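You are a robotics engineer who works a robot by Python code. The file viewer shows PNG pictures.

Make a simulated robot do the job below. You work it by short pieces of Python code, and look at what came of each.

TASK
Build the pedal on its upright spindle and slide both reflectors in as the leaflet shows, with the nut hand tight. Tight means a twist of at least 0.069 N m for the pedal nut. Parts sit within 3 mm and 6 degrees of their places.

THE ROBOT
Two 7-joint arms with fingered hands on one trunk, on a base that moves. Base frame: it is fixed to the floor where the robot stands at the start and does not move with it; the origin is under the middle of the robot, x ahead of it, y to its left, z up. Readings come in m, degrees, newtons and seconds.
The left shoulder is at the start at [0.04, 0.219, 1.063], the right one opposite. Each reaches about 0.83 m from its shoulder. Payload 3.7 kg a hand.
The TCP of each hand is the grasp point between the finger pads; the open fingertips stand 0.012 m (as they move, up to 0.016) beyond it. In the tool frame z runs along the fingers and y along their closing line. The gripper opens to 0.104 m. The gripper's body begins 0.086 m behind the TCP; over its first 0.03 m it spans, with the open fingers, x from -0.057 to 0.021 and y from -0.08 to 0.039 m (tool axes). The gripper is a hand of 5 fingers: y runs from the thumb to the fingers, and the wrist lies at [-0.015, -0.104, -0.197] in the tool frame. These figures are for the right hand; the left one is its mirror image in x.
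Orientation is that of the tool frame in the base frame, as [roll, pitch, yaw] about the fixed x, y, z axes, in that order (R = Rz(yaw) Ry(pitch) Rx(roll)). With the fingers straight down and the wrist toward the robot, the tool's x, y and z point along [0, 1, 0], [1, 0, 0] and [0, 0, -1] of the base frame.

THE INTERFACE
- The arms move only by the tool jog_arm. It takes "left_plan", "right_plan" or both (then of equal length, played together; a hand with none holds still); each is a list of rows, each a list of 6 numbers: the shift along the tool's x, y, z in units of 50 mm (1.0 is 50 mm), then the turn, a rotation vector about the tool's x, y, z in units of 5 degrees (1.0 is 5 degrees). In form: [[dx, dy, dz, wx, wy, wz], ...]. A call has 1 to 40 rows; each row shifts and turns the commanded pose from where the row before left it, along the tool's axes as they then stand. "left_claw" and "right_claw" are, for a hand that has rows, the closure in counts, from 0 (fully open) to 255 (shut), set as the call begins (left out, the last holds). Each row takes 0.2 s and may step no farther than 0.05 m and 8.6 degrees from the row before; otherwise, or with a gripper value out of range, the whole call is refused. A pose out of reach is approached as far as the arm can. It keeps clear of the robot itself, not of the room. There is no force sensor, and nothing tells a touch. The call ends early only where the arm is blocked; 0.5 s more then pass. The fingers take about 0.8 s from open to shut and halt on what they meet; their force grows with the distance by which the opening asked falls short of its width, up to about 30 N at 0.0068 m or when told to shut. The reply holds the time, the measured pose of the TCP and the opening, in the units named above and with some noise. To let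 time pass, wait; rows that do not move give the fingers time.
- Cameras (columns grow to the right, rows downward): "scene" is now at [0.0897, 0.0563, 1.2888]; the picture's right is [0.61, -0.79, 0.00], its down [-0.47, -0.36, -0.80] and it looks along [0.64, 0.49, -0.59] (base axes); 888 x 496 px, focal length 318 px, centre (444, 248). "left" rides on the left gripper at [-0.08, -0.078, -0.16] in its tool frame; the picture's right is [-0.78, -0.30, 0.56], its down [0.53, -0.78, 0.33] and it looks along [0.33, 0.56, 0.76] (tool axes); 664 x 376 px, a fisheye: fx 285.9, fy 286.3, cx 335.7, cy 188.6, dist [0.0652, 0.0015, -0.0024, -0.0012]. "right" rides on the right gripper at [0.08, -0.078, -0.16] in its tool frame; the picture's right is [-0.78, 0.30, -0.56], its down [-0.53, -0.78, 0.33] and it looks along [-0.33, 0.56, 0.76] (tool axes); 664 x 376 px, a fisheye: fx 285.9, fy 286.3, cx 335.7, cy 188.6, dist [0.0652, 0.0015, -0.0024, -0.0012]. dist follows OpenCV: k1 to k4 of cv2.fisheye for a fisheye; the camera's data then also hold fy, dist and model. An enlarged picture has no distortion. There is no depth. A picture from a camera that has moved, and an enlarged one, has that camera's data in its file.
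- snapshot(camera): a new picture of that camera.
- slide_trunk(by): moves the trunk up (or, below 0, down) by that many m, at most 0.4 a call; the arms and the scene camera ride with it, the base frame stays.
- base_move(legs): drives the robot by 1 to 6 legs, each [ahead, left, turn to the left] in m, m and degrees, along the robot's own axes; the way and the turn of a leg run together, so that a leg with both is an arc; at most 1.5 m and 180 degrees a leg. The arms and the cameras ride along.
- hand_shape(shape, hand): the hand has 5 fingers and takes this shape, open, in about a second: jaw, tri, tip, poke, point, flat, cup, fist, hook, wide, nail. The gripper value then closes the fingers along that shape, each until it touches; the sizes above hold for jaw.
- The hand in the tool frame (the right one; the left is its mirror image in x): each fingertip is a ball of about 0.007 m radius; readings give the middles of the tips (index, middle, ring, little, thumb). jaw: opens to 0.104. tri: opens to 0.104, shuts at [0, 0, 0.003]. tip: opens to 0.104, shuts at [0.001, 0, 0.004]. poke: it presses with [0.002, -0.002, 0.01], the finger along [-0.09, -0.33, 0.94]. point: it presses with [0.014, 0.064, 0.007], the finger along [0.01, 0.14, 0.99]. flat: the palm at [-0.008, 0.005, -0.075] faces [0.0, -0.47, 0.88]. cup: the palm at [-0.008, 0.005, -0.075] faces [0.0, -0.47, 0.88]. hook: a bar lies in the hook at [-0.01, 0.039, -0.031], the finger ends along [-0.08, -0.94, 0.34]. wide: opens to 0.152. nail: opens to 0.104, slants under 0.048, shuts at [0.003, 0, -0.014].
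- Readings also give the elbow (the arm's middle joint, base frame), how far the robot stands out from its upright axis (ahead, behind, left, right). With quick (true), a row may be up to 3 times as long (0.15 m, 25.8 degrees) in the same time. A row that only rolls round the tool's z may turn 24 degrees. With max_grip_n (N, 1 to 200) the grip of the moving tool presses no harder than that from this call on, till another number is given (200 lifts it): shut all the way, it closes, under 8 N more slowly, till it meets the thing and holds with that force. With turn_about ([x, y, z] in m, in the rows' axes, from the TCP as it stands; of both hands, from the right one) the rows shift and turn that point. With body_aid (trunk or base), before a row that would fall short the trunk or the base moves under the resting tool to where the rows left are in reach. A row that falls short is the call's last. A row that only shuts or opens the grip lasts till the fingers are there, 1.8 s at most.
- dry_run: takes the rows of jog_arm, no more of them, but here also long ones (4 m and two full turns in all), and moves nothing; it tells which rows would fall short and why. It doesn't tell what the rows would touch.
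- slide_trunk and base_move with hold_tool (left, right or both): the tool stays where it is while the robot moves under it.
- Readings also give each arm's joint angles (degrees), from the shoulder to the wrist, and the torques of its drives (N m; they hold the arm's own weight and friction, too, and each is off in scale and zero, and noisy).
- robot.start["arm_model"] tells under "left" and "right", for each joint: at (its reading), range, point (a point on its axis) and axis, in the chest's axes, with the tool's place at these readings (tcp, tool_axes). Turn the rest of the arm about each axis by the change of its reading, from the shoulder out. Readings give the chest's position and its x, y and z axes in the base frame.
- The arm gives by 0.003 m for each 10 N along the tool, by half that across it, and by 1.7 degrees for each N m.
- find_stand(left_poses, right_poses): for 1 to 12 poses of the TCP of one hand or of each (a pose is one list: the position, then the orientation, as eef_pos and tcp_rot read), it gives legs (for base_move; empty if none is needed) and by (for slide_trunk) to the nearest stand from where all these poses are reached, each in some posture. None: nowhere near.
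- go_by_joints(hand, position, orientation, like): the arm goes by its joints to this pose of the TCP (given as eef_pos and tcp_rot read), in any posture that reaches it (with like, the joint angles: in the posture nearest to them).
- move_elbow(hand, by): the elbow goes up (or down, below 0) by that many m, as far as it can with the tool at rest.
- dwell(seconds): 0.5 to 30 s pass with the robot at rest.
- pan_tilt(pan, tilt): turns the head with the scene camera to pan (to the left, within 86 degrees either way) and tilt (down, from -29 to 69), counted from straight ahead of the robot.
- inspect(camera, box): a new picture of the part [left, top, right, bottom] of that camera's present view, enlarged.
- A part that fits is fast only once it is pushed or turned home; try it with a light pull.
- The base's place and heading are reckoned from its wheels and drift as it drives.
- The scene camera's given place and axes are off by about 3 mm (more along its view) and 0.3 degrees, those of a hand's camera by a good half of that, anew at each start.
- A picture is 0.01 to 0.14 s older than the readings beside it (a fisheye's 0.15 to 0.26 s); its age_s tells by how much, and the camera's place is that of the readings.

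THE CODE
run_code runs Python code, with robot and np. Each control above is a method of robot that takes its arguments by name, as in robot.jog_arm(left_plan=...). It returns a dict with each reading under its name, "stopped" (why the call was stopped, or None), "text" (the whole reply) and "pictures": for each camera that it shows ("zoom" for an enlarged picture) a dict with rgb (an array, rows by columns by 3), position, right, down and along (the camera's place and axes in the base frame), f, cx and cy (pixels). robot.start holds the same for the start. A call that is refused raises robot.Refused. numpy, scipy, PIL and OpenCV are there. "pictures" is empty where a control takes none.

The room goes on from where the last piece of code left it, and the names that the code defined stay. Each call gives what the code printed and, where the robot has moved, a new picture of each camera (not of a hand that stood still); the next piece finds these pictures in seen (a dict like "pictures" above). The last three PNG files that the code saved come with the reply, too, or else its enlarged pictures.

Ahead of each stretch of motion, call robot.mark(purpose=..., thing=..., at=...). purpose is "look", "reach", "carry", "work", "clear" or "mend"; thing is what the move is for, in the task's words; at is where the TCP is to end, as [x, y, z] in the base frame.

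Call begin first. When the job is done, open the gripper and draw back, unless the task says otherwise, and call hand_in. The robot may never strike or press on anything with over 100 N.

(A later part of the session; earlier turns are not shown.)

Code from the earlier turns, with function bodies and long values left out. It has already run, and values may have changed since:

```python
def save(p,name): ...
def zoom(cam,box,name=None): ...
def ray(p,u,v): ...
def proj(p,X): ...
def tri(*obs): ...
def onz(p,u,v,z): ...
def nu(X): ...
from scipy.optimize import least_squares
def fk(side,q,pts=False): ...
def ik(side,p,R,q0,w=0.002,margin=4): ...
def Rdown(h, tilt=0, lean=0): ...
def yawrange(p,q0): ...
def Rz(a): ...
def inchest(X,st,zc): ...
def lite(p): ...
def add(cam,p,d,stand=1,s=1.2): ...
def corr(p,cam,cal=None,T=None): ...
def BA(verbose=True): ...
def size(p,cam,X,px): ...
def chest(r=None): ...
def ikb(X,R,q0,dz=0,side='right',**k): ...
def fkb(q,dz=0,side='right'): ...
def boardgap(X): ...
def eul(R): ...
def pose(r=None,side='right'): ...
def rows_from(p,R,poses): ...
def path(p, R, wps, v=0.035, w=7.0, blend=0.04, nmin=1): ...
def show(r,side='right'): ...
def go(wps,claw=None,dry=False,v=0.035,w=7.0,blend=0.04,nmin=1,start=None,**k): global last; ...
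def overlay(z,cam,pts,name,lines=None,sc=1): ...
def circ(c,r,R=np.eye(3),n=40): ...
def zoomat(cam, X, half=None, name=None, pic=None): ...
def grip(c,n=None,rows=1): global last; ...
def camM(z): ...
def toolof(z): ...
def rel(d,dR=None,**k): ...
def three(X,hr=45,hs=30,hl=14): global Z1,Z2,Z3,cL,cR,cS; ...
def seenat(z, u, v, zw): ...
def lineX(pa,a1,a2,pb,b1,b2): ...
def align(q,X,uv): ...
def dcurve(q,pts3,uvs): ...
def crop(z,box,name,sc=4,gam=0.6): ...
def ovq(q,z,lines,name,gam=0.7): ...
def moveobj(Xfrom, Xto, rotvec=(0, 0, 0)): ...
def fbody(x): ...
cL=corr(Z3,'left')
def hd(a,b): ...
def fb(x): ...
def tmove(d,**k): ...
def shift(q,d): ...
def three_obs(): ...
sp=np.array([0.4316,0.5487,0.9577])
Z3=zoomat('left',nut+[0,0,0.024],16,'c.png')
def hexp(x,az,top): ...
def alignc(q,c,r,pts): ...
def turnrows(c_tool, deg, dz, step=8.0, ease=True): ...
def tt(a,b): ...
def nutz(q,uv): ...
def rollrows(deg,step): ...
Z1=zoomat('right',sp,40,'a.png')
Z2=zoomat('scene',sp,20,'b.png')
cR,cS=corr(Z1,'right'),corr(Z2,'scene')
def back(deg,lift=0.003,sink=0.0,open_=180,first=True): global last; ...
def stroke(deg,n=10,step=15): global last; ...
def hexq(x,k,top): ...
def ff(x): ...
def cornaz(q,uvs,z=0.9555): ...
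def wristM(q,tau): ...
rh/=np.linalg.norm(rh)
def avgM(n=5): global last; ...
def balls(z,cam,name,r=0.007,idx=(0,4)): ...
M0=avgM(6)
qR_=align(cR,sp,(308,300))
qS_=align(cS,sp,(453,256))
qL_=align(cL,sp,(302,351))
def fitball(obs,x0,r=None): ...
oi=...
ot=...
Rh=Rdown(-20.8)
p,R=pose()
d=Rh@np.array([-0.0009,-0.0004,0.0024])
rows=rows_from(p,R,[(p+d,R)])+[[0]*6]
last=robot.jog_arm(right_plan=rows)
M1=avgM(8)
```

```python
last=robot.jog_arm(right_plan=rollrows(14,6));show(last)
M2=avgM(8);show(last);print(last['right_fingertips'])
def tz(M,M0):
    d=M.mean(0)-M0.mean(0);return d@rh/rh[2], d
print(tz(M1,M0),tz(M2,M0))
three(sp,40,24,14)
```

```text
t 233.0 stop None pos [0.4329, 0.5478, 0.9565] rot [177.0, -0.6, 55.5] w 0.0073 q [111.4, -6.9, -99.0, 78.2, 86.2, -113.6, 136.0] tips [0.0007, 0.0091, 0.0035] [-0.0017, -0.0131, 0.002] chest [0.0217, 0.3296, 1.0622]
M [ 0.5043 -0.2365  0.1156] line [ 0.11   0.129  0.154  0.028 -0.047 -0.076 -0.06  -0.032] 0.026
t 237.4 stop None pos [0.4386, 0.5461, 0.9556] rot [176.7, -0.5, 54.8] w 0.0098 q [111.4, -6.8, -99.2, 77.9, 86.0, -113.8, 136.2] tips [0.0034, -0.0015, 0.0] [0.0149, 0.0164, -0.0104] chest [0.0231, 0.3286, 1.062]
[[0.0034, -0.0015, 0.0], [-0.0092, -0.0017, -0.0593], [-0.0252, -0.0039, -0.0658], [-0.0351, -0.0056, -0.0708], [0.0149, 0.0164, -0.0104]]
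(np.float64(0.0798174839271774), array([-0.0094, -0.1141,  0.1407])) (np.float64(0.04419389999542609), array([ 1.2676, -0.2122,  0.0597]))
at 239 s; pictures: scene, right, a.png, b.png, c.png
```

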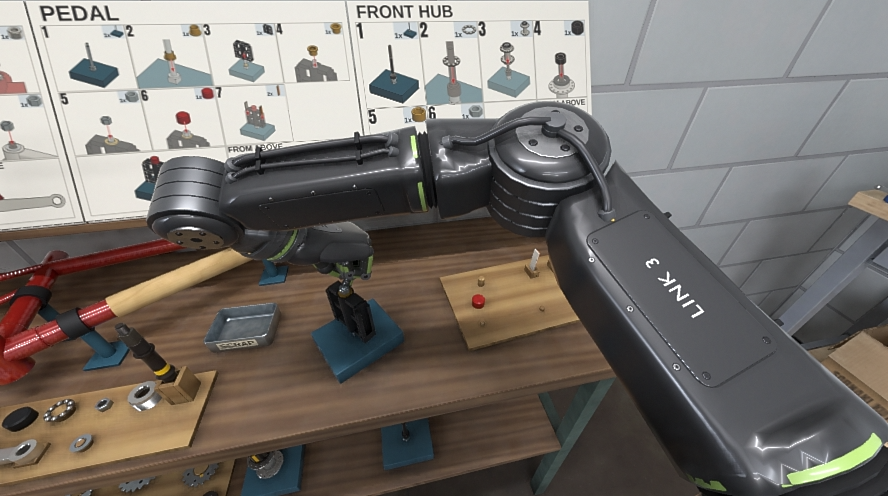

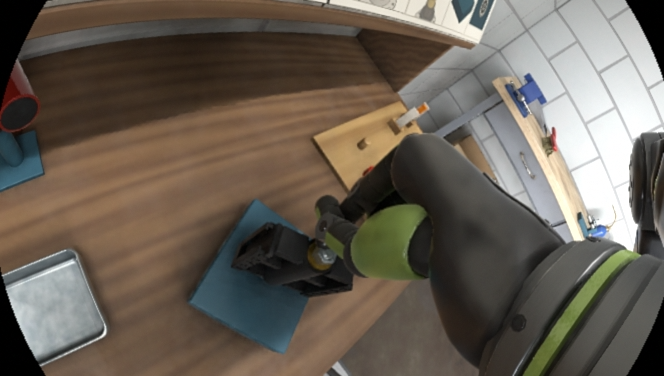

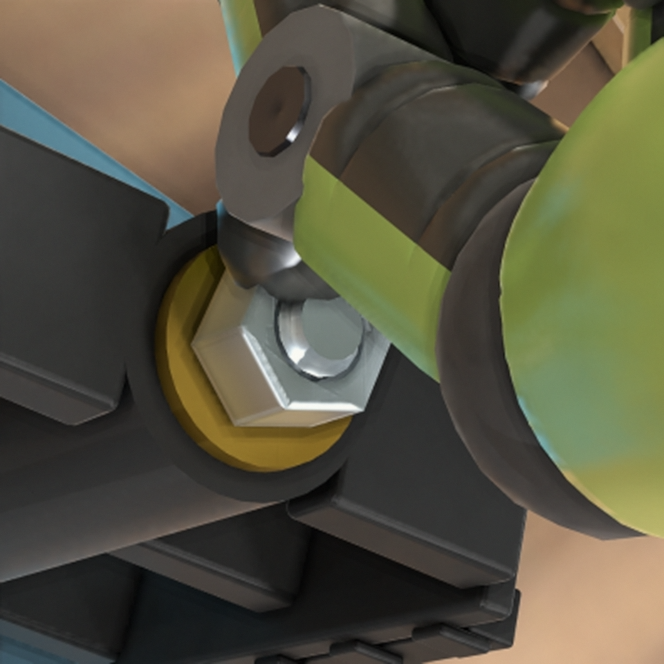

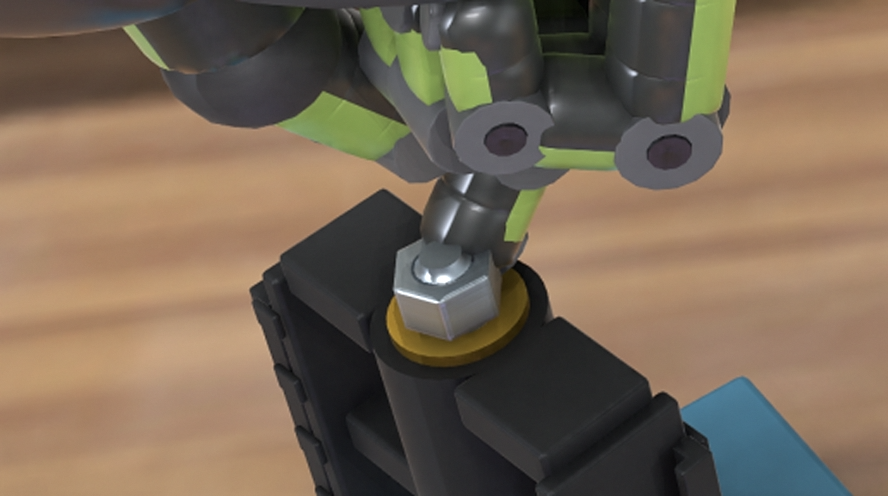

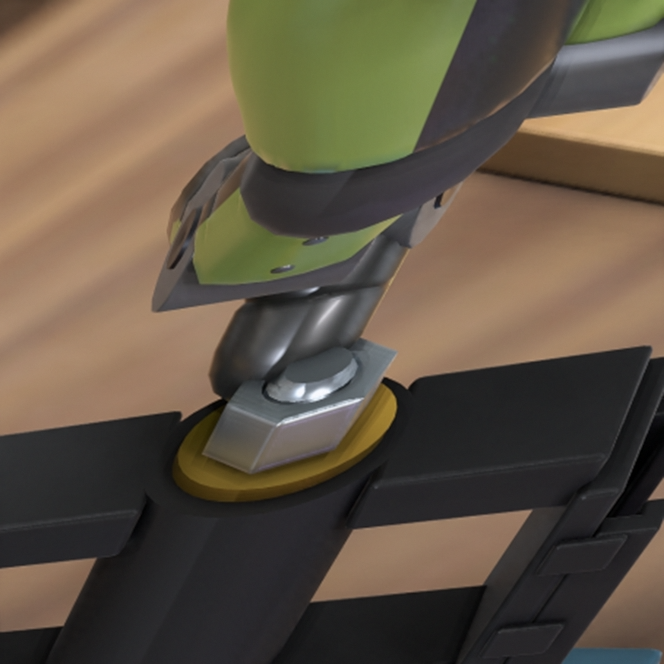

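```python
robot.mark(purpose='clear',thing='pedal nut',at=[0.434,0.547,0.985])
last=robot.jog_arm(right_plan=[[0]*6,[0,0,-0.12,0,0,0],[0,0,-0.2,0,0,0]],right_claw=255,max_grip_n=3);show(last)
p,R=pose()
go([(np.array([0.434,0.545,0.988]),Rdown(-20,0,-3))],claw=130,nmin=3,max_grip_n=15)
last=robot.dwell(seconds=0.5)
three(sp,40,24,14)
```

```text
t 239.7 stop None pos [0.4336, 0.5487, 0.973] rot [177.1, -0.4, 55.2] w 0.0 q [112.8, -6.9, -97.7, 77.2, 86.9, -114.9, 134.9] tips [0.002, 0.0029, 0.0024] [0.0122, 0.0035, -0.001] chest [0.0218, 0.3302, 1.0605]
t 240.9 stop None pos [0.4325, 0.5444, 0.9885] rot [176.8, 0.0, 70.2] w 0.0495 q [115.9, -2.1, -96.7, 85.6, 83.9, -109.2, 124.1] tips [-0.0005, 0.0313, 0.0041] [0.0001, -0.0337, 0.0034] chest [0.0222, 0.3297, 1.0601]
err mm [-1.5 -0.6  0.5] deg [ 0.2    -0.0108  0.1997]
at 241 s; pictures: scene, right, a.png, b.png, c.png
```

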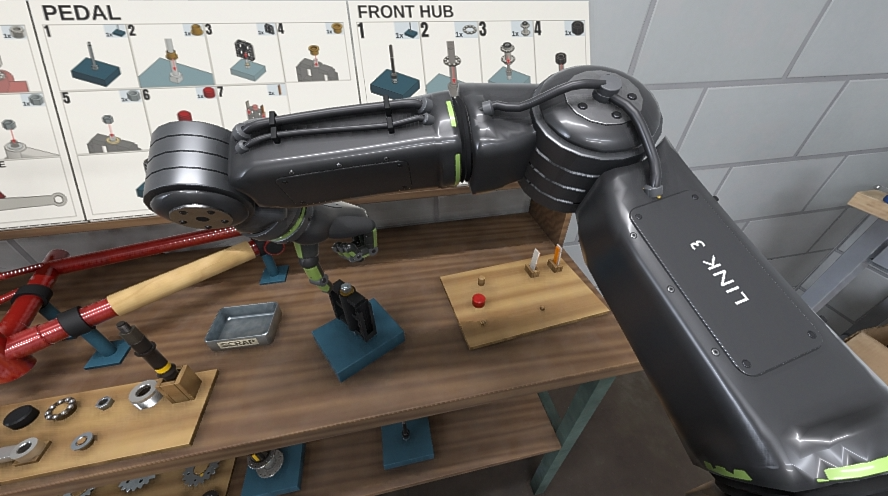

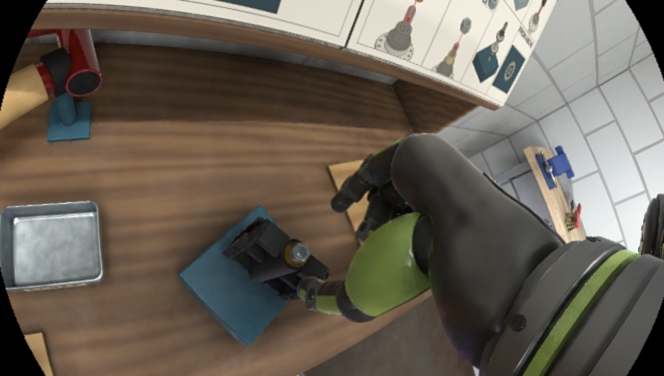

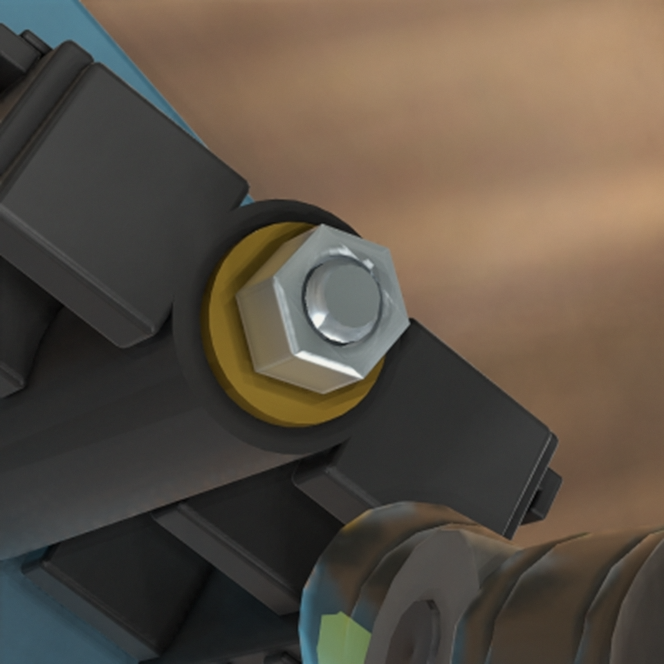

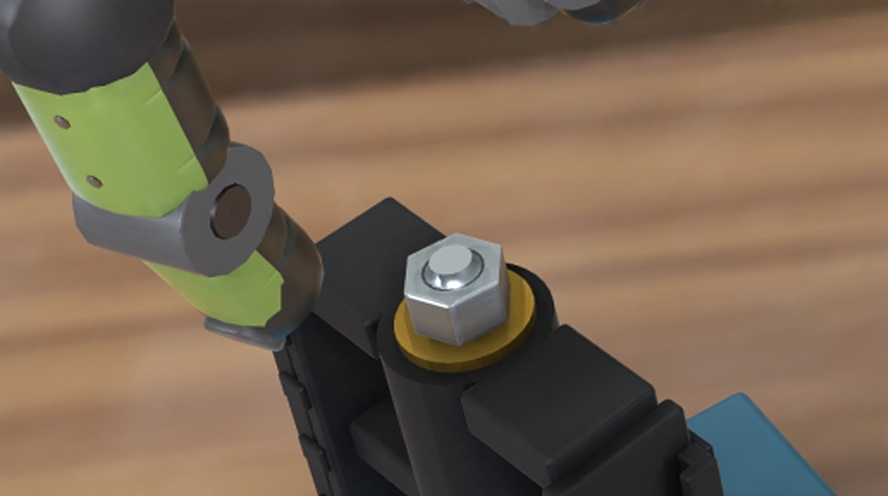

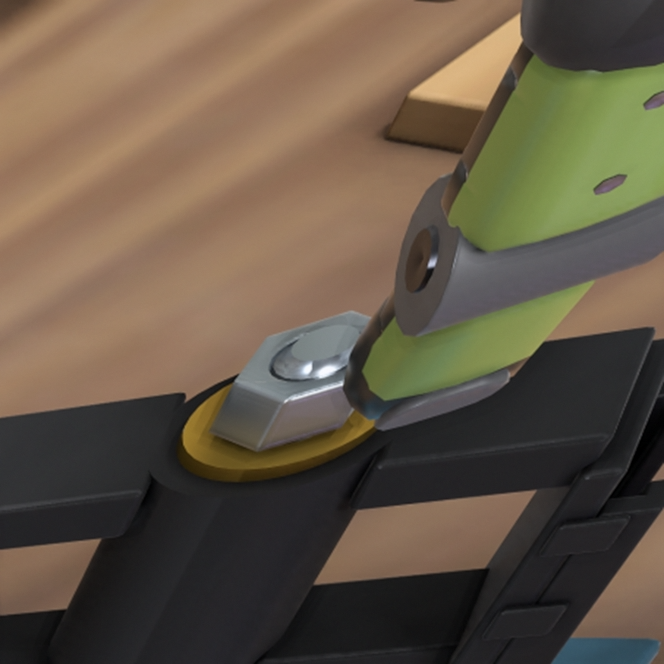

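```python
uvs=[(323,223),(390,248),(410,320),(362,377),(296,351),(272,277)]
a=cornaz(cR,uvs);print(a,a.mean())
a=cornaz(cS,[(406,261),(455,233),(501,245),(500,284),(452,309),(404,297)]);print(a,a.mean())
print(M1@rh,M2@rh);print(M2.round(2))
```

```text
[19.1 18.4 21.3 18.1 19.3 21.7] 19.650000000000002
[23.5 21.1 22.9 20.2 22.  21.4] 21.849999999999998
[0.0874 0.0054 0.0671 0.0813 0.0073 0.0485 0.084  0.0763] [ 0.1096  0.1286  0.1538  0.0276 -0.0468 -0.076  -0.0595 -0.0315]
[[-0.62 -0.15  0.25]
 [-0.53 -0.1   0.24]
 [-0.52 -0.11  0.27]
 [ 1.08  0.   -0.05]
 [ 1.17 -0.37  0.05]
 [ 1.13 -0.4   0.04]
 [ 1.11 -0.38  0.05]
 [ 1.2  -0.38  0.07]]
at 241 s; pictures: none, as the robot has not moved
```

```python
P_=[onz(cR,u,v,0.9455) for u,v in [(91,62),(248,187),(411,318),(553,433),(0,212),(155,337),(510,537)]]
cc=np.array([onz(cR,u,v,0.9555) for u,v in uvs]).mean(0)
print(cc);print(hd(P_[3],P_[0]),hd(P_[6],P_[4]))
az=hd(P_[3],P_[0]);A_=Rz(az)
for x in P_: print((A_.T@(x-cc)*1000).round(1))
Q_=[onz(cS,u,v,0.9455) for u,v in [(389,197),(565,324),(652,385),(465,394),(551,458),(318,243)]]
print(hd(Q_[2],Q_[0]),hd(Q_[4],Q_[5]))
X,t=seenat(Z1,345,290,0.9577);print(X,t)
```

```text
[0.4341 0.5476 0.9555]
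60.42498846220179 65.81391514871304
[ 31.4  -8.1 -10. ]
[ 11.3  -8.2 -10. ]
[-10.6  -8.2 -10. ]
[-30.6  -8.1 -10. ]
[ 30.    9.7 -10. ]
[ 11.   10.1 -10. ]
[-31.3   3.9 -10. ]
60.27123294274562 55.50680068309382
[0.4322 0.5491 0.9568] [ 0.004  -0.0036  0.0318]
at 241 s; pictures: none, as the robot has not moved
```

```python
axR=np.array([0.4325,0.5490,0.9450]);RT=Rdown(60.4-90,0,0)
tgt=axR-0.025*RT[:,0]+0.001*RT[:,1]
robot.mark(purpose='reach',thing='pedal body',at=tgt.tolist())
go([(tgt+[0,0,0.02],RT),(tgt,RT)],claw=160,v=0.02)
grip(255,4)
print(last['right_fingertips'])
last=robot.dwell(seconds=0.5);show(last)
three(sp-[0.006,0.011,0.01],60,30,16)
```

```text
t 242.5 stop None pos [0.4202, 0.528, 0.9438] rot [-179.9, 0.1, 60.3] w 0.0401 q [112.4, -1.5, -99.4, 88.3, 88.4, -109.2, 137.1] tips [-0.0003, 0.0257, 0.0038] [0.0001, -0.027, 0.0028] chest [0.0222, 0.33, 1.0601]
err mm [-0.8209  1.2313 -1.2   ] deg [-0.1001  0.0999 -0.1001]
t 244.2 stop None pos [0.4203, 0.5277, 0.9442] rot [-179.9, 0.0, 60.2] w 0.0164 q [112.4, -1.4, -99.4, 88.3, 88.5, -109.2, 137.0] tips [0.0011, 0.0129, 0.0041] [-0.0001, -0.0175, 0.0034] chest [0.0222, 0.3298, 1.0601]
[[0.0011, 0.0129, 0.0041], [-0.0077, -0.0036, -0.0504], [-0.0259, -0.007, -0.0574], [-0.0358, -0.0081, -0.064], [-0.0001, -0.0175, 0.0034]]
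t 244.7 stop None pos [0.4202, 0.5277, 0.9442] rot [-179.9, 0.0, 60.2] w 0.0147 q [112.4, -1.4, -99.4, 88.3, 88.5, -109.3, 137.0] tips [0.0011, 0.0129, 0.0041] [0.0, -0.017, 0.0029] chest [0.0221, 0.3298, 1.0601]
at 245 s; pictures: scene, right, a.png, b.png, c.png
```

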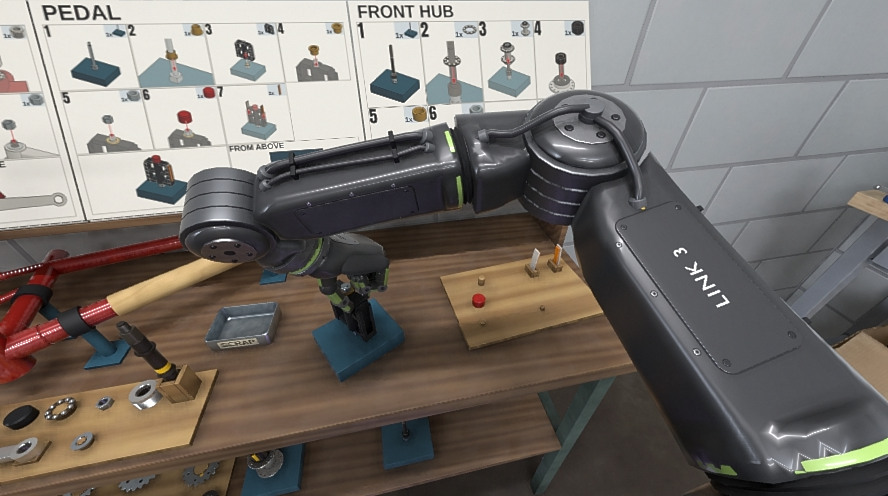

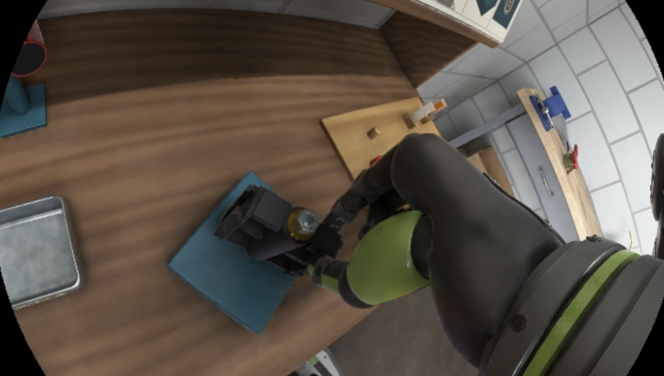

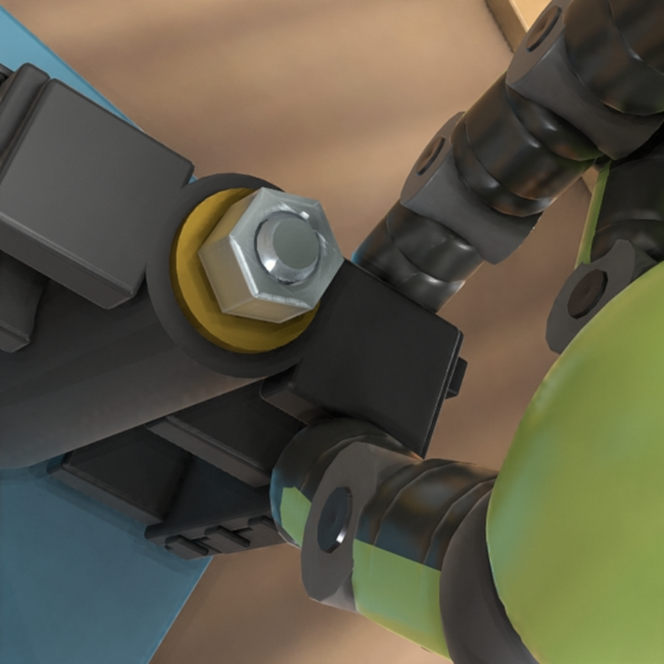

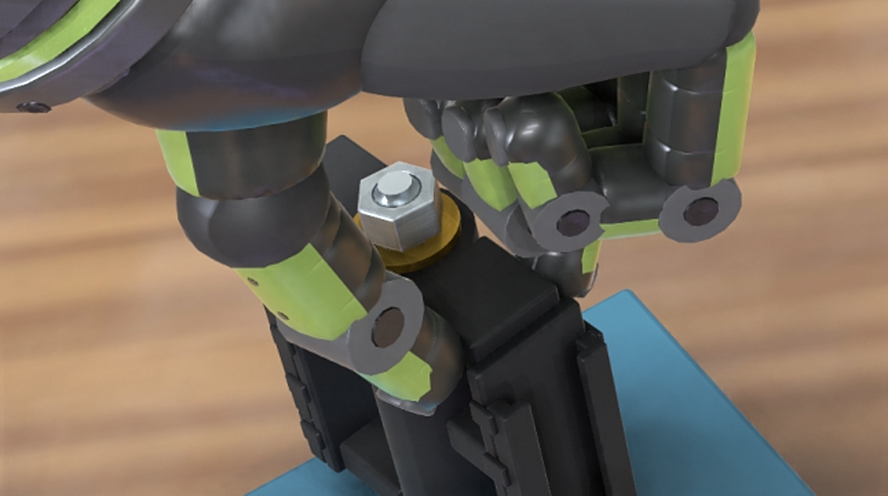

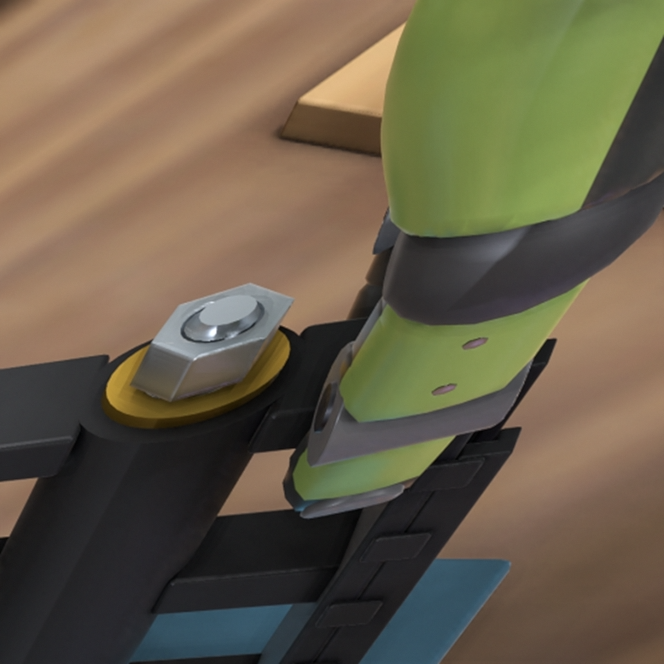

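```python
P_=[onz(cR,u,v,0.9455) for u,v in [(50,78),(192,162),(346,260),(461,333)]]
az=hd(P_[3],P_[0]);print(az)
X,t=seenat(Z1,293,240,0.9577);print(X,t)
robot.mark(purpose='work',thing='pedal body',at=[0.451,0.533,0.944])
c_t=np.array([t[0],t[1],0.0])
last=robot.jog_arm(right_plan=turnrows(c_t,-(139.7-az),0,step=7.5));show(last)
last=robot.dwell(seconds=0.5);show(last);print(last['right_fingertips'])
three(sp-[0,0,0.04],90,60,35)
```

```text
60.33389897097021
[0.4311 0.5501 0.9584] [ 0.0248 -0.0017 -0.0142]
t 247.5 stop None pos [0.4528, 0.5354, 0.9447] rot [179.7, -0.1, 139.8] w 0.0137 q [108.8, 23.6, -96.8, 105.7, 74.5, -66.0, 62.3] tips [0.0011, 0.0129, 0.0041] [0.0, -0.017, 0.0029] chest [0.0208, 0.3288, 1.0603]
t 248.0 stop None pos [0.4527, 0.5355, 0.9447] rot [179.7, -0.1, 139.7] w 0.0137 q [108.8, 23.6, -96.8, 105.8, 74.4, -66.0, 62.5] tips [0.0011, 0.0129, 0.0041] [0.0, -0.017, 0.0029] chest [0.0208, 0.3288, 1.0603]
[[0.0011, 0.0129, 0.0041], [-0.0077, -0.0031, -0.0555], [-0.0253, -0.006, -0.0622], [-0.0359, -0.0069, -0.0679], [0.0, -0.017, 0.0029]]
at 248 s; pictures: scene, right, a.png, b.png, c.png
```

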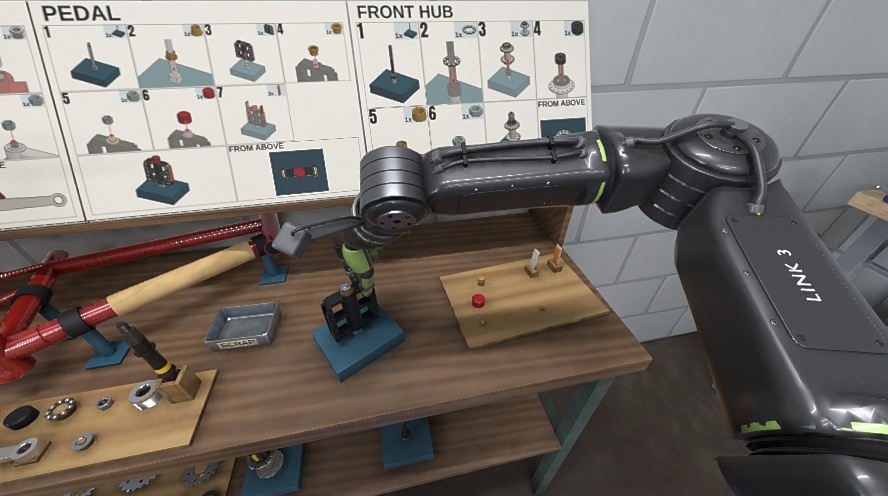

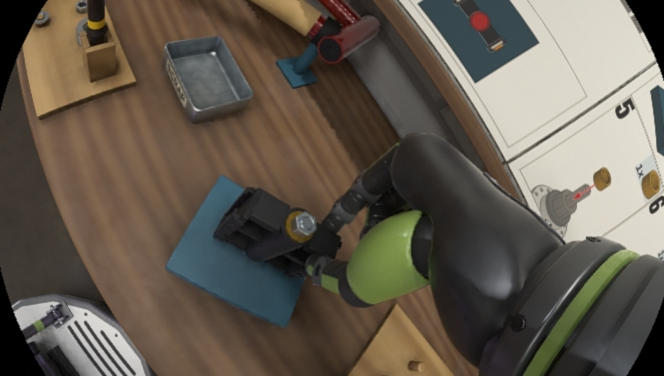

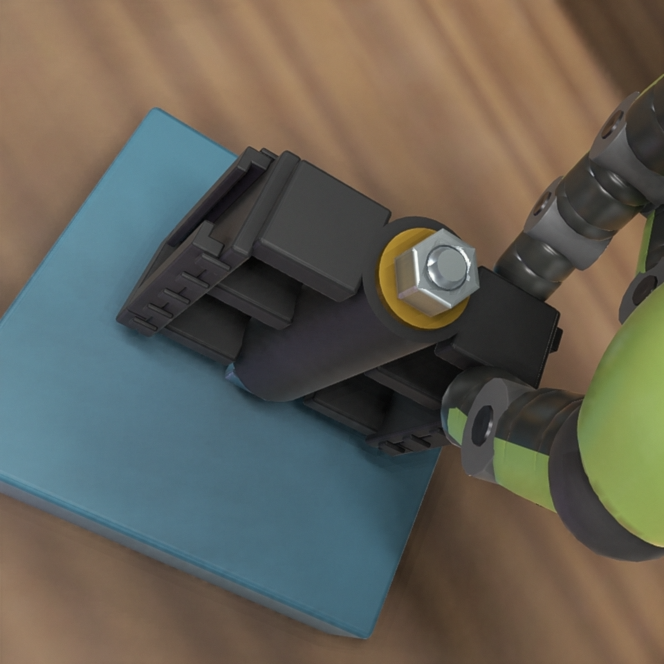

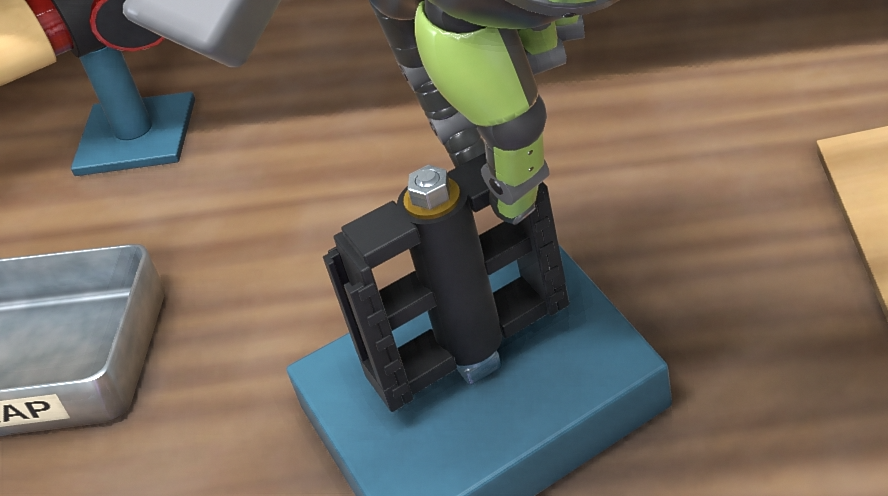

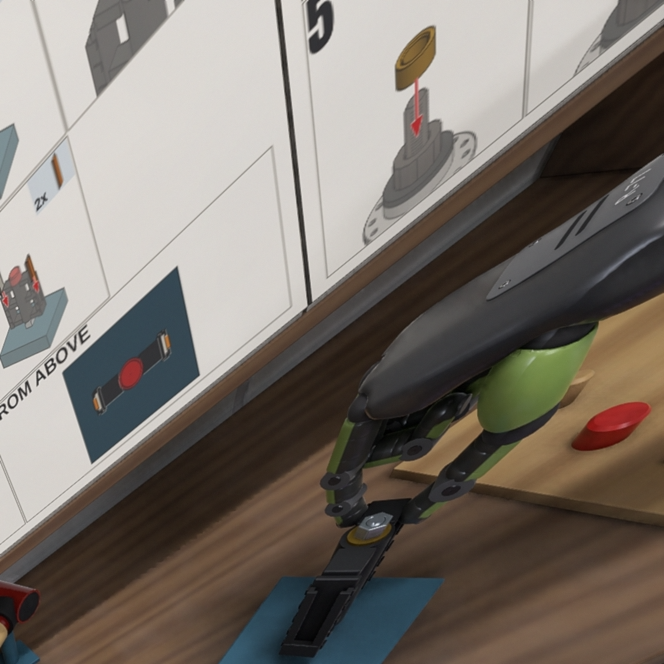

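```python
P_=[onz(cR,u,v,0.9455) for u,v in [(300,160),(390,211),(480,266),(560,311)]]
print('body',hd(P_[3],P_[0]))
B_=[onz(cR,u,v,0.849) for u,v in [(156,108),(0,320),(0,476),(368,639),(441,448),(238,158)]]
print('block',hd(B_[3],B_[2]),hd(B_[5],B_[0]),hd(B_[3],B_[4])+90,hd(B_[1],B_[0])+90)
ub_=np.array([np.cos(np.radians(139.7)),np.sin(np.radians(139.7)),0])
SL1=zoomat('right',sp+0.036*ub_-[0,0,0.02],28,'a.png')
SL2=zoomat('scene',sp+0.036*ub_-[0,0,0.025],16,'b.png')
SL3=zoomat('left',sp+0.036*ub_-[0,0,0.03],16,'c.png')
SL0=(Z1,Z2,Z3)
```

```text
body 141.30972238861753
block 139.14659443991818 139.23071558416277 139.10937988581165 138.59135478431986
at 248 s; pictures: a.png, b.png, c.png
```

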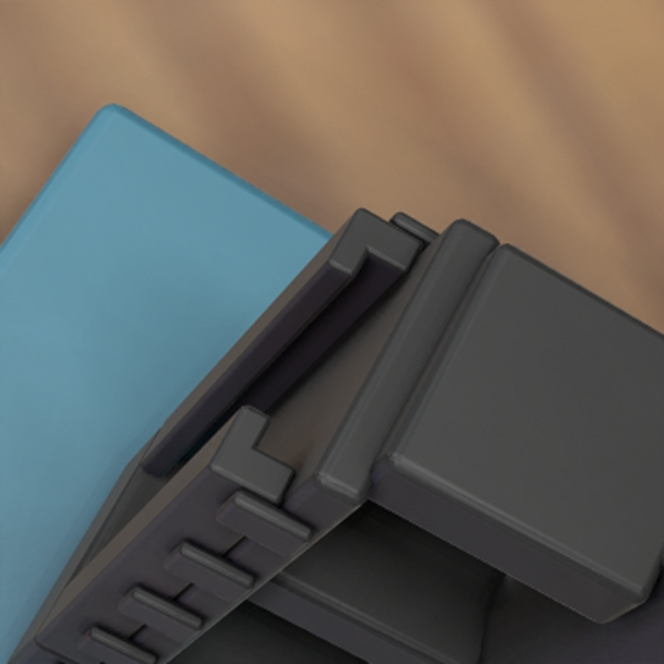

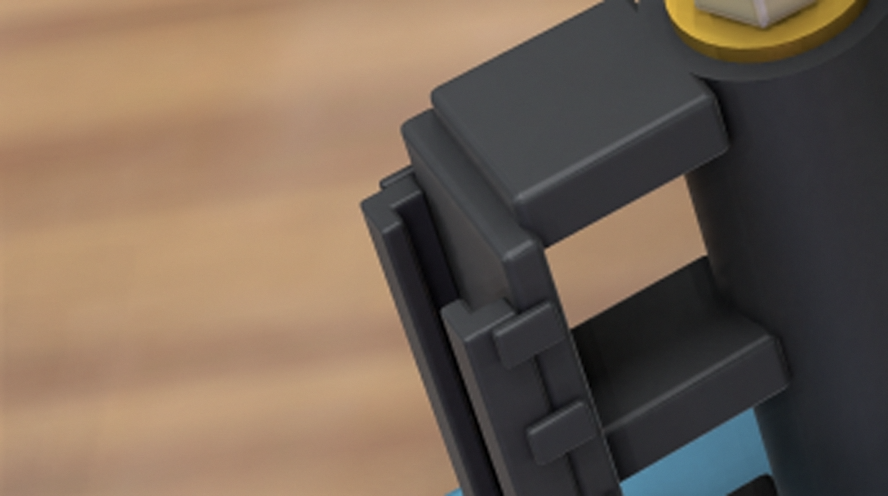

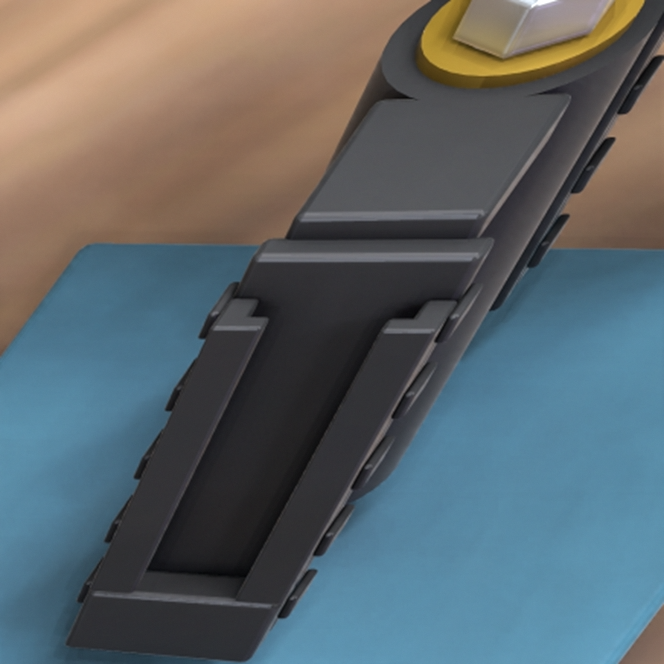

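```python
zoom('scene',[140,80,300,150],'a.png');zoom('scene',[120,145,215,210],'b.png');zoom('right',[420,0,540,90],'c.png');None
```

```text
at 248 s; pictures: a.png, b.png, c.png
```

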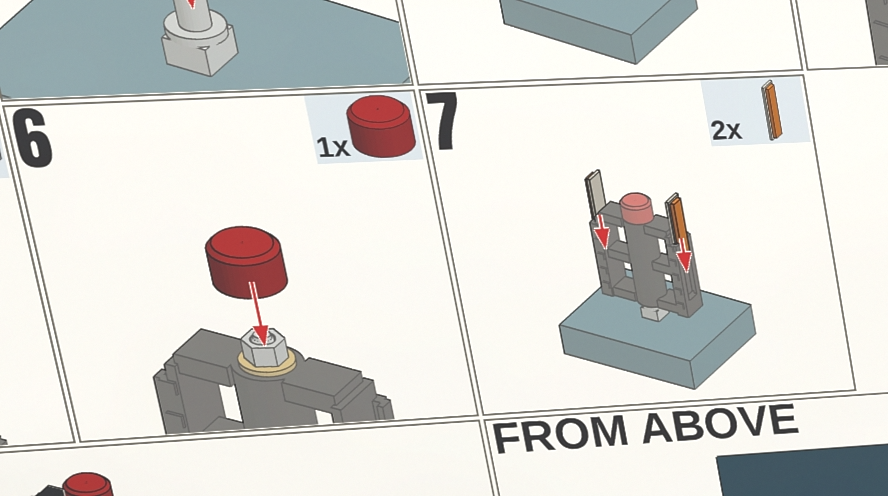

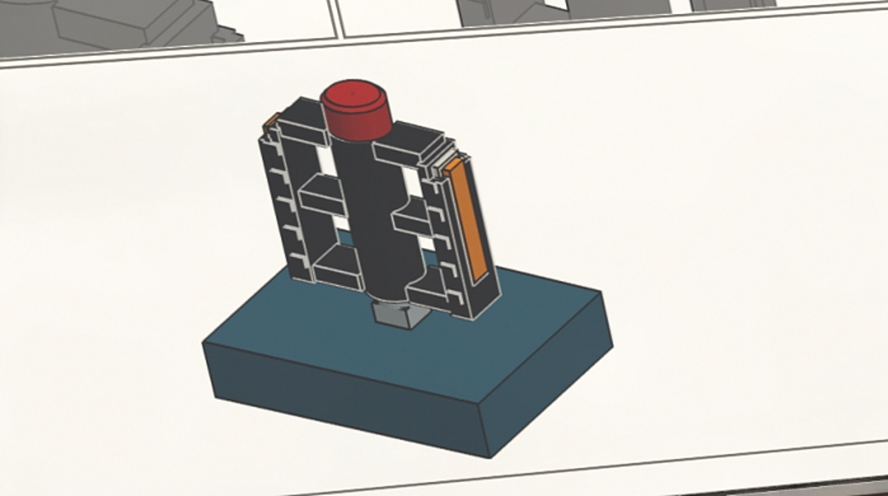

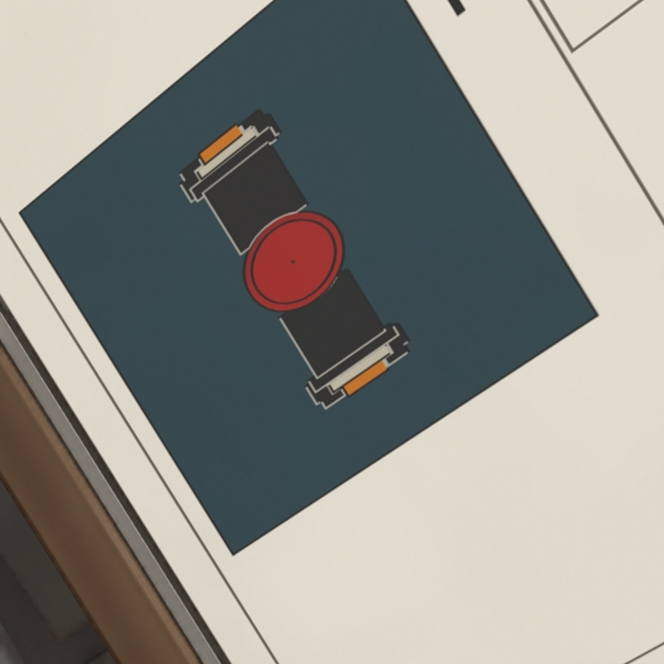

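```python
def alshift(z0,cam,uv,z1):
    q0=corr(z0,cam);d=align(q0,sp,uv)['position']-q0['position'];q=corr(z1,cam);q['position']=q['position']+d;return q
a1=alshift(SL0[0],'right',(452,265),SL1);a2=alshift(SL0[1],'scene',(428,177),SL2);a3=alshift(SL0[2],'left',(375,521),SL3)
pts={'back outer':((358,208),(361,203),(213,329)),'back lip out':((328,263),(382,232),(262,329)),'back lip in':((352,274),(402,221),(269,317)),'back inner':((367,247),(393,208),(248,316)),
'near lip out':((243,405),(441,308),(382,333)),'near lip in':((270,417),(461,298),(388,319)),'near inner':((253,449),(471,313),(415,319)),'near outer':((209,468),(463,341),(437,334)),
'wall back':((459,219),(401,126),(255,259)),'wall near':((317,480),(507,262),(480,259)),'bar back':((505,243),(432,95),(298,219)),'bar near':((386,460),(517,202),(482,218))}
A_=Rz(141.0)
for k,(u1,u2,u3) in pts.items():
    X,e=tri((a1,*u1),(a2,*u2),(a3,*u3));print(k,(A_.T@(X-sp)*1000).round(1),'z',X[2].round(4),e.round(1))
zt_=0.9355
for uv in [(405,268),(295,470)]: print('rail at wall',(A_.T@(onz(a1,*uv,zt_)-sp)*1000).round(1))
def onplane(q,u,v,n,X0):
    o,d=ray(q,u,v);return o+d*((X0-o)@n)/(d@n)
for uv in [(136,594),(237,599),(68,648),(247,660)]: 
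    X=onplane(a3,*uv,A_[:,0],sp+A_[:,0]*0.040);print((A_.T@(X-sp)*1000).round(1),X[2])
```

```text
back outer [ 39.5 -11.5 -22. ] z 0.9357 [0.3 0.2 0.3]
back lip out [ 39.6  -6.4 -21.7] z 0.936 [0.3 0.3 0.2]
back lip in [ 37.6  -6.5 -21.6] z 0.9361 [0.2 0.2 0.3]
back inner [ 37.6  -8.8 -21.6] z 0.9361 [0.1 0.2 0.3]
near lip out [ 39.6   5.8 -21.9] z 0.9358 [0.3 0.1 0.2]
near lip in [ 37.6   5.7 -21.9] z 0.9358 [0.3 0.2 0.4]
near inner [ 37.7   8.3 -21.7] z 0.936 [0.3 0.3 0.4]
near outer [ 39.7  11.1 -21.7] z 0.936 [0.3 0.3 0. ]
wall back [ 33.8 -11.3 -15.3] z 0.9424 [0.3 0.2 0.3]
wall near [ 33.9  10.8 -15.3] z 0.9424 [0.2 0.3 0.3]
bar back [ 30.8  -9.3 -11.5] z 0.9462 [0.2 0.3 0.3]
bar near [ 31.    8.7 -11.4] z 0.9463 [0.3 0.1 0.3]
rail at wall [ 34.5  -9.  -22.2]
rail at wall [ 34.4   8.3 -22.2]
[ 40.   -5.8 -75.4] 0.8823080527074793
[ 40.    5.9 -74.8] 0.8828620359371251
[ 40.  -10.8 -89.2] 0.8685308425120697
[ 40.   10.9 -88.3] 0.8693919657223169
at 248 s; pictures: none, as the robot has not moved
```

```python
slot=dict(rw=0.0342,rl=0.0376,ro=0.0396,top=0.9359,floor=0.8826,wall=0.9424,bar=0.946)
last=robot.jog_arm(right_plan=turnrows(c_t,1.8,0));show(last)
robot.mark(purpose='clear',thing='pedal body',at=[0.453,0.535,0.985])
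last=robot.jog_arm(right_plan=[[0]*6],right_claw=165,max_grip_n=10);show(last)
cap=np.array([0.5453,0.3545,0.8436]);RC=Rdown(50,0,0)
robot.mark(purpose='reach',thing='red cap',at=[0.5453,0.3545,0.842])
p,R=pose()
wps=[(p+[0,0,0.045],R),(np.array([0.51,0.43,0.98]),RC),(cap+[0,0,0.04],RC)]
go(wps,dry=True)
go(wps)
last=robot.hand_shape(shape='tri',hand='right');show(last)
last=robot.dwell(seconds=0.5)
Z1=zoomat('right',cap,45,'a.png');Z2=zoomat('scene',cap,24,'b.png');Z3=zoomat('scene',sp-[0,0,0.04],50,'c.png')
```

```text
t 248.7 stop None pos [0.4514, 0.5352, 0.9446] rot [179.9, -0.1, 138.1] w 0.0137 q [109.1, 23.3, -96.9, 106.1, 74.0, -67.1, 64.6] tips [0.0011, 0.0129, 0.0041] [0.0, -0.017, 0.0029] chest [0.0208, 0.3289, 1.0603]
t 250.2 stop None pos [0.4512, 0.5353, 0.9446] rot [179.9, -0.1, 138.1] w 0.036 q [109.1, 23.2, -96.9, 106.1, 74.0, -67.1, 64.6] tips [0.0003, 0.0249, 0.0045] [-0.0001, -0.0261, 0.0028] chest [0.0208, 0.3289, 1.0603]
every row is in reach
right fingertips at the last pose, as now bent (base frame): [[0.562, 0.372, 0.88], [0.55, 0.345, 0.931], [0.561, 0.333, 0.941], [0.568, 0.324, 0.946], [0.529, 0.333, 0.881]]
t 253.2 stop None pos [0.5454, 0.3535, 0.8843] rot [-179.6, 0.1, 139.8] w 0.036 q [101.2, 57.2, -100.3, 113.9, 74.3, -55.6, 36.7] tips [0.0, 0.0258, 0.0036] [-0.0001, -0.0261, 0.0028] chest [0.0223, 0.3287, 1.0648]
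err mm [ 0.1 -1.   0.7] deg [-0.4002  0.0993 -0.2003]
t 254.1 stop None pos [0.5452, 0.3535, 0.8841] rot [-179.6, 0.0, 139.8] w 0.0942 q [101.2, 57.2, -100.3, 113.9, 74.3, -55.6, 36.7] tips [0.009, 0.0591, 0.0022] [0.0005, -0.0581, 0.0009] chest [0.0223, 0.3287, 1.0649]
at 255 s; pictures: scene, right, a.png, b.png, c.png
```

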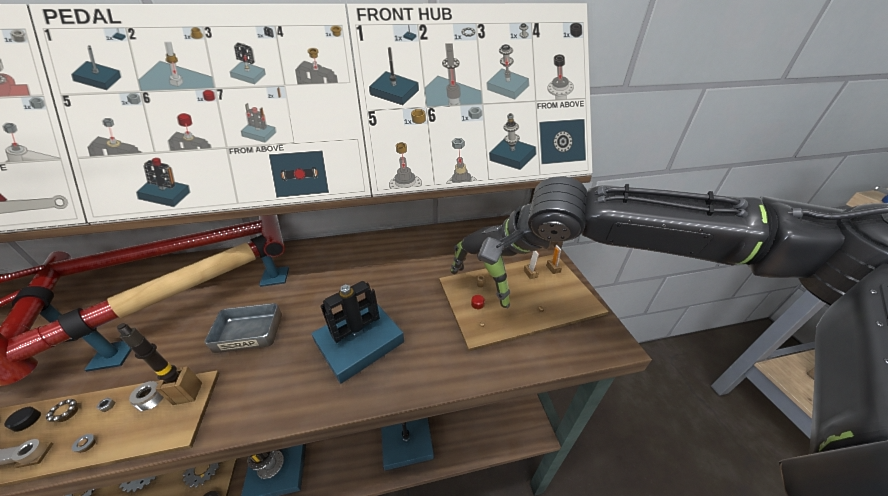

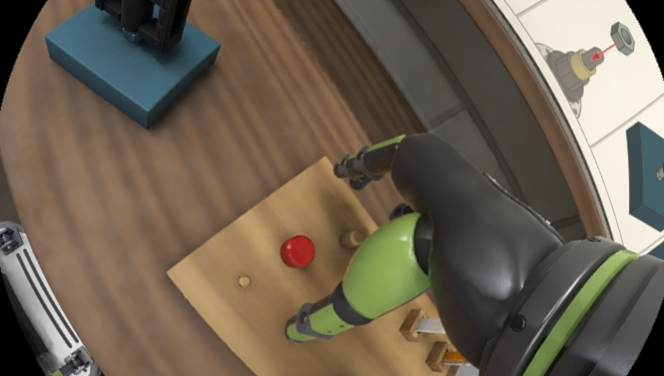

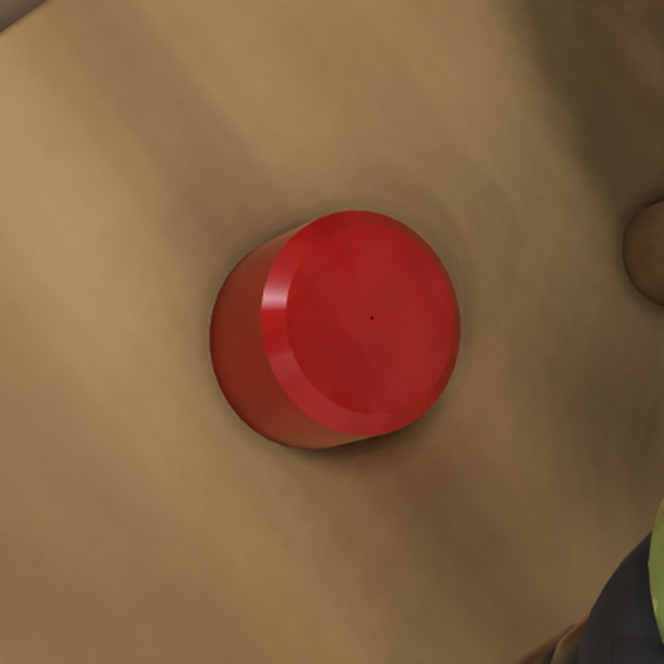

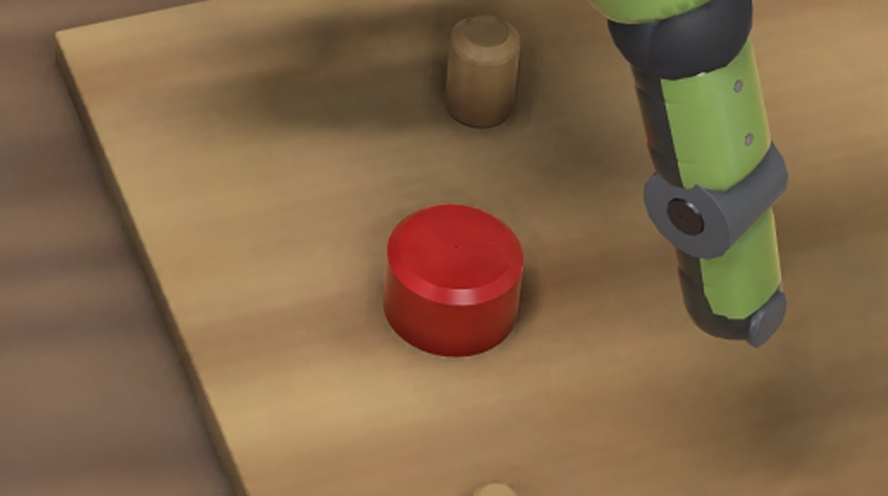

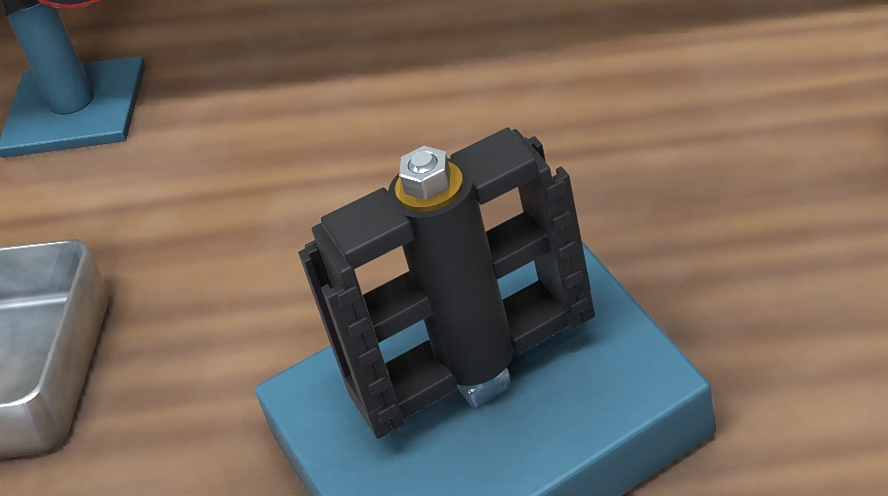

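```python
cR,cS=corr(Z1,'right'),corr(Z2,'scene')
Xc,e=tri((cR,372,317),(cS,456,246));print(Xc,e)
print(seenat(Z1,372,317,Xc[2]))
# size of the cap
def fitcyl(x):
    c=x[:3];o=[]
    o+=list(dcurve(cR,circ(c-[0,0,x[4]],x[3]),[(210,340),(222,392),(260,433),(310,448),(225,275)]))
    o+=list(dcurve(cS,circ(c-[0,0,x[4]],x[3]),[(385,305),(405,340),(452,356),(500,340)]))
    o+=list(dcurve(cR,circ(c-[0,0,x[5]],x[3]),[(261,310),(275,378),(325,425),(365,436),(280,248)]))
    o+=list(dcurve(cS,circ(c-[0,0,x[5]],x[3]),[(388,262),(410,292),(460,305),(505,292)]))
    o+=list(proj(cR,c)-[372,317])+list(proj(cS,c)-[456,246]);return np.array(o)
s=least_squares(fitcyl,np.r_[Xc,0.012,0.015,0.002],x_scale=.001);print(s.x,np.abs(s.fun).max())
RF0=zoomat('right',np.array([0.662,0.225,0.86]),45,'a.png');RF1=zoomat('scene',np.array([0.662,0.225,0.865]),22,'b.png')
```

```text
[0.5491 0.3541 0.8414] [0.0796 0.0796]
(array([0.5471, 0.3537, 0.8402]), array([-0.0012,  0.0016,  0.0439]))
[0.5487 0.3542 0.8421 0.0127 0.016  0.0022] 2.6201945269672975
at 255 s; pictures: a.png, b.png
```

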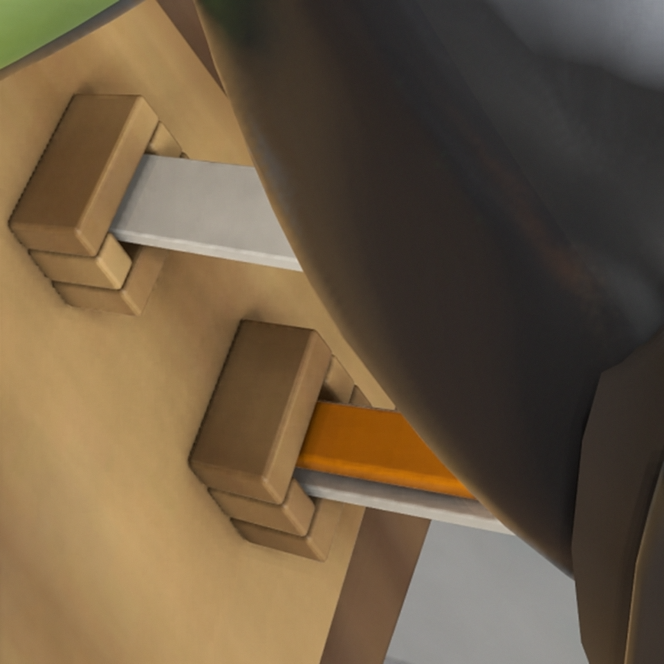

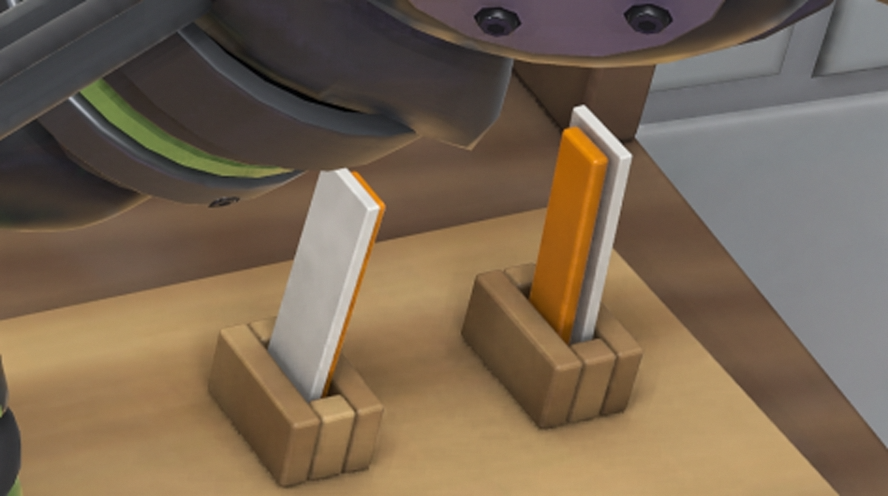

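```python
tmove([-0.0015,0.0012,0.0448],claw=140,v=0.015)
grip(255,7)
last=robot.dwell(seconds=0.5);show(last);print(last['right_fingertips'])
Z1=zoomat('right',Xc,50,'a.png');Z2=zoomat('scene',Xc,24,'b.png')
```

```text
t 255.9 stop None pos [0.5471, 0.3538, 0.8421] rot [-179.8, 0.0, 139.9] w 0.0495 q [95.6, 57.2, -101.9, 113.6, 67.6, -51.3, 39.0] tips [0.0082, 0.0321, 0.004] [-0.0002, -0.0322, 0.0028] chest [0.022, 0.3287, 1.0649]
err mm [0.0816 0.6905 2.8073] deg [0.2    0.0005 0.1   ]
t 256.6 stop None pos [0.5478, 0.3527, 0.8408] rot [-179.7, -0.1, 139.9] w 0.0312 q [95.5, 57.1, -101.9, 113.5, 67.6, -51.2, 39.0] tips [0.0092, 0.0214, 0.0027] [0.001, -0.0156, 0.0011] chest [0.0222, 0.3287, 1.0649]
t 257.1 stop None pos [0.5476, 0.353, 0.8411] rot [-179.7, -0.1, 139.9] w 0.0245 q [95.5, 57.1, -101.9, 113.5, 67.6, -51.2, 39.0] tips [0.0087, 0.0194, 0.0042] [0.0006, -0.0158, 0.0015] chest [0.022, 0.3288, 1.0649]
[[0.0087, 0.0194, 0.0042], [-0.0088, 0.0186, 0.0028], [-0.0246, -0.0054, -0.0655], [-0.0369, -0.0068, -0.0699], [0.0006, -0.0158, 0.0015]]
at 258 s; pictures: scene, right, a.png, b.png
```

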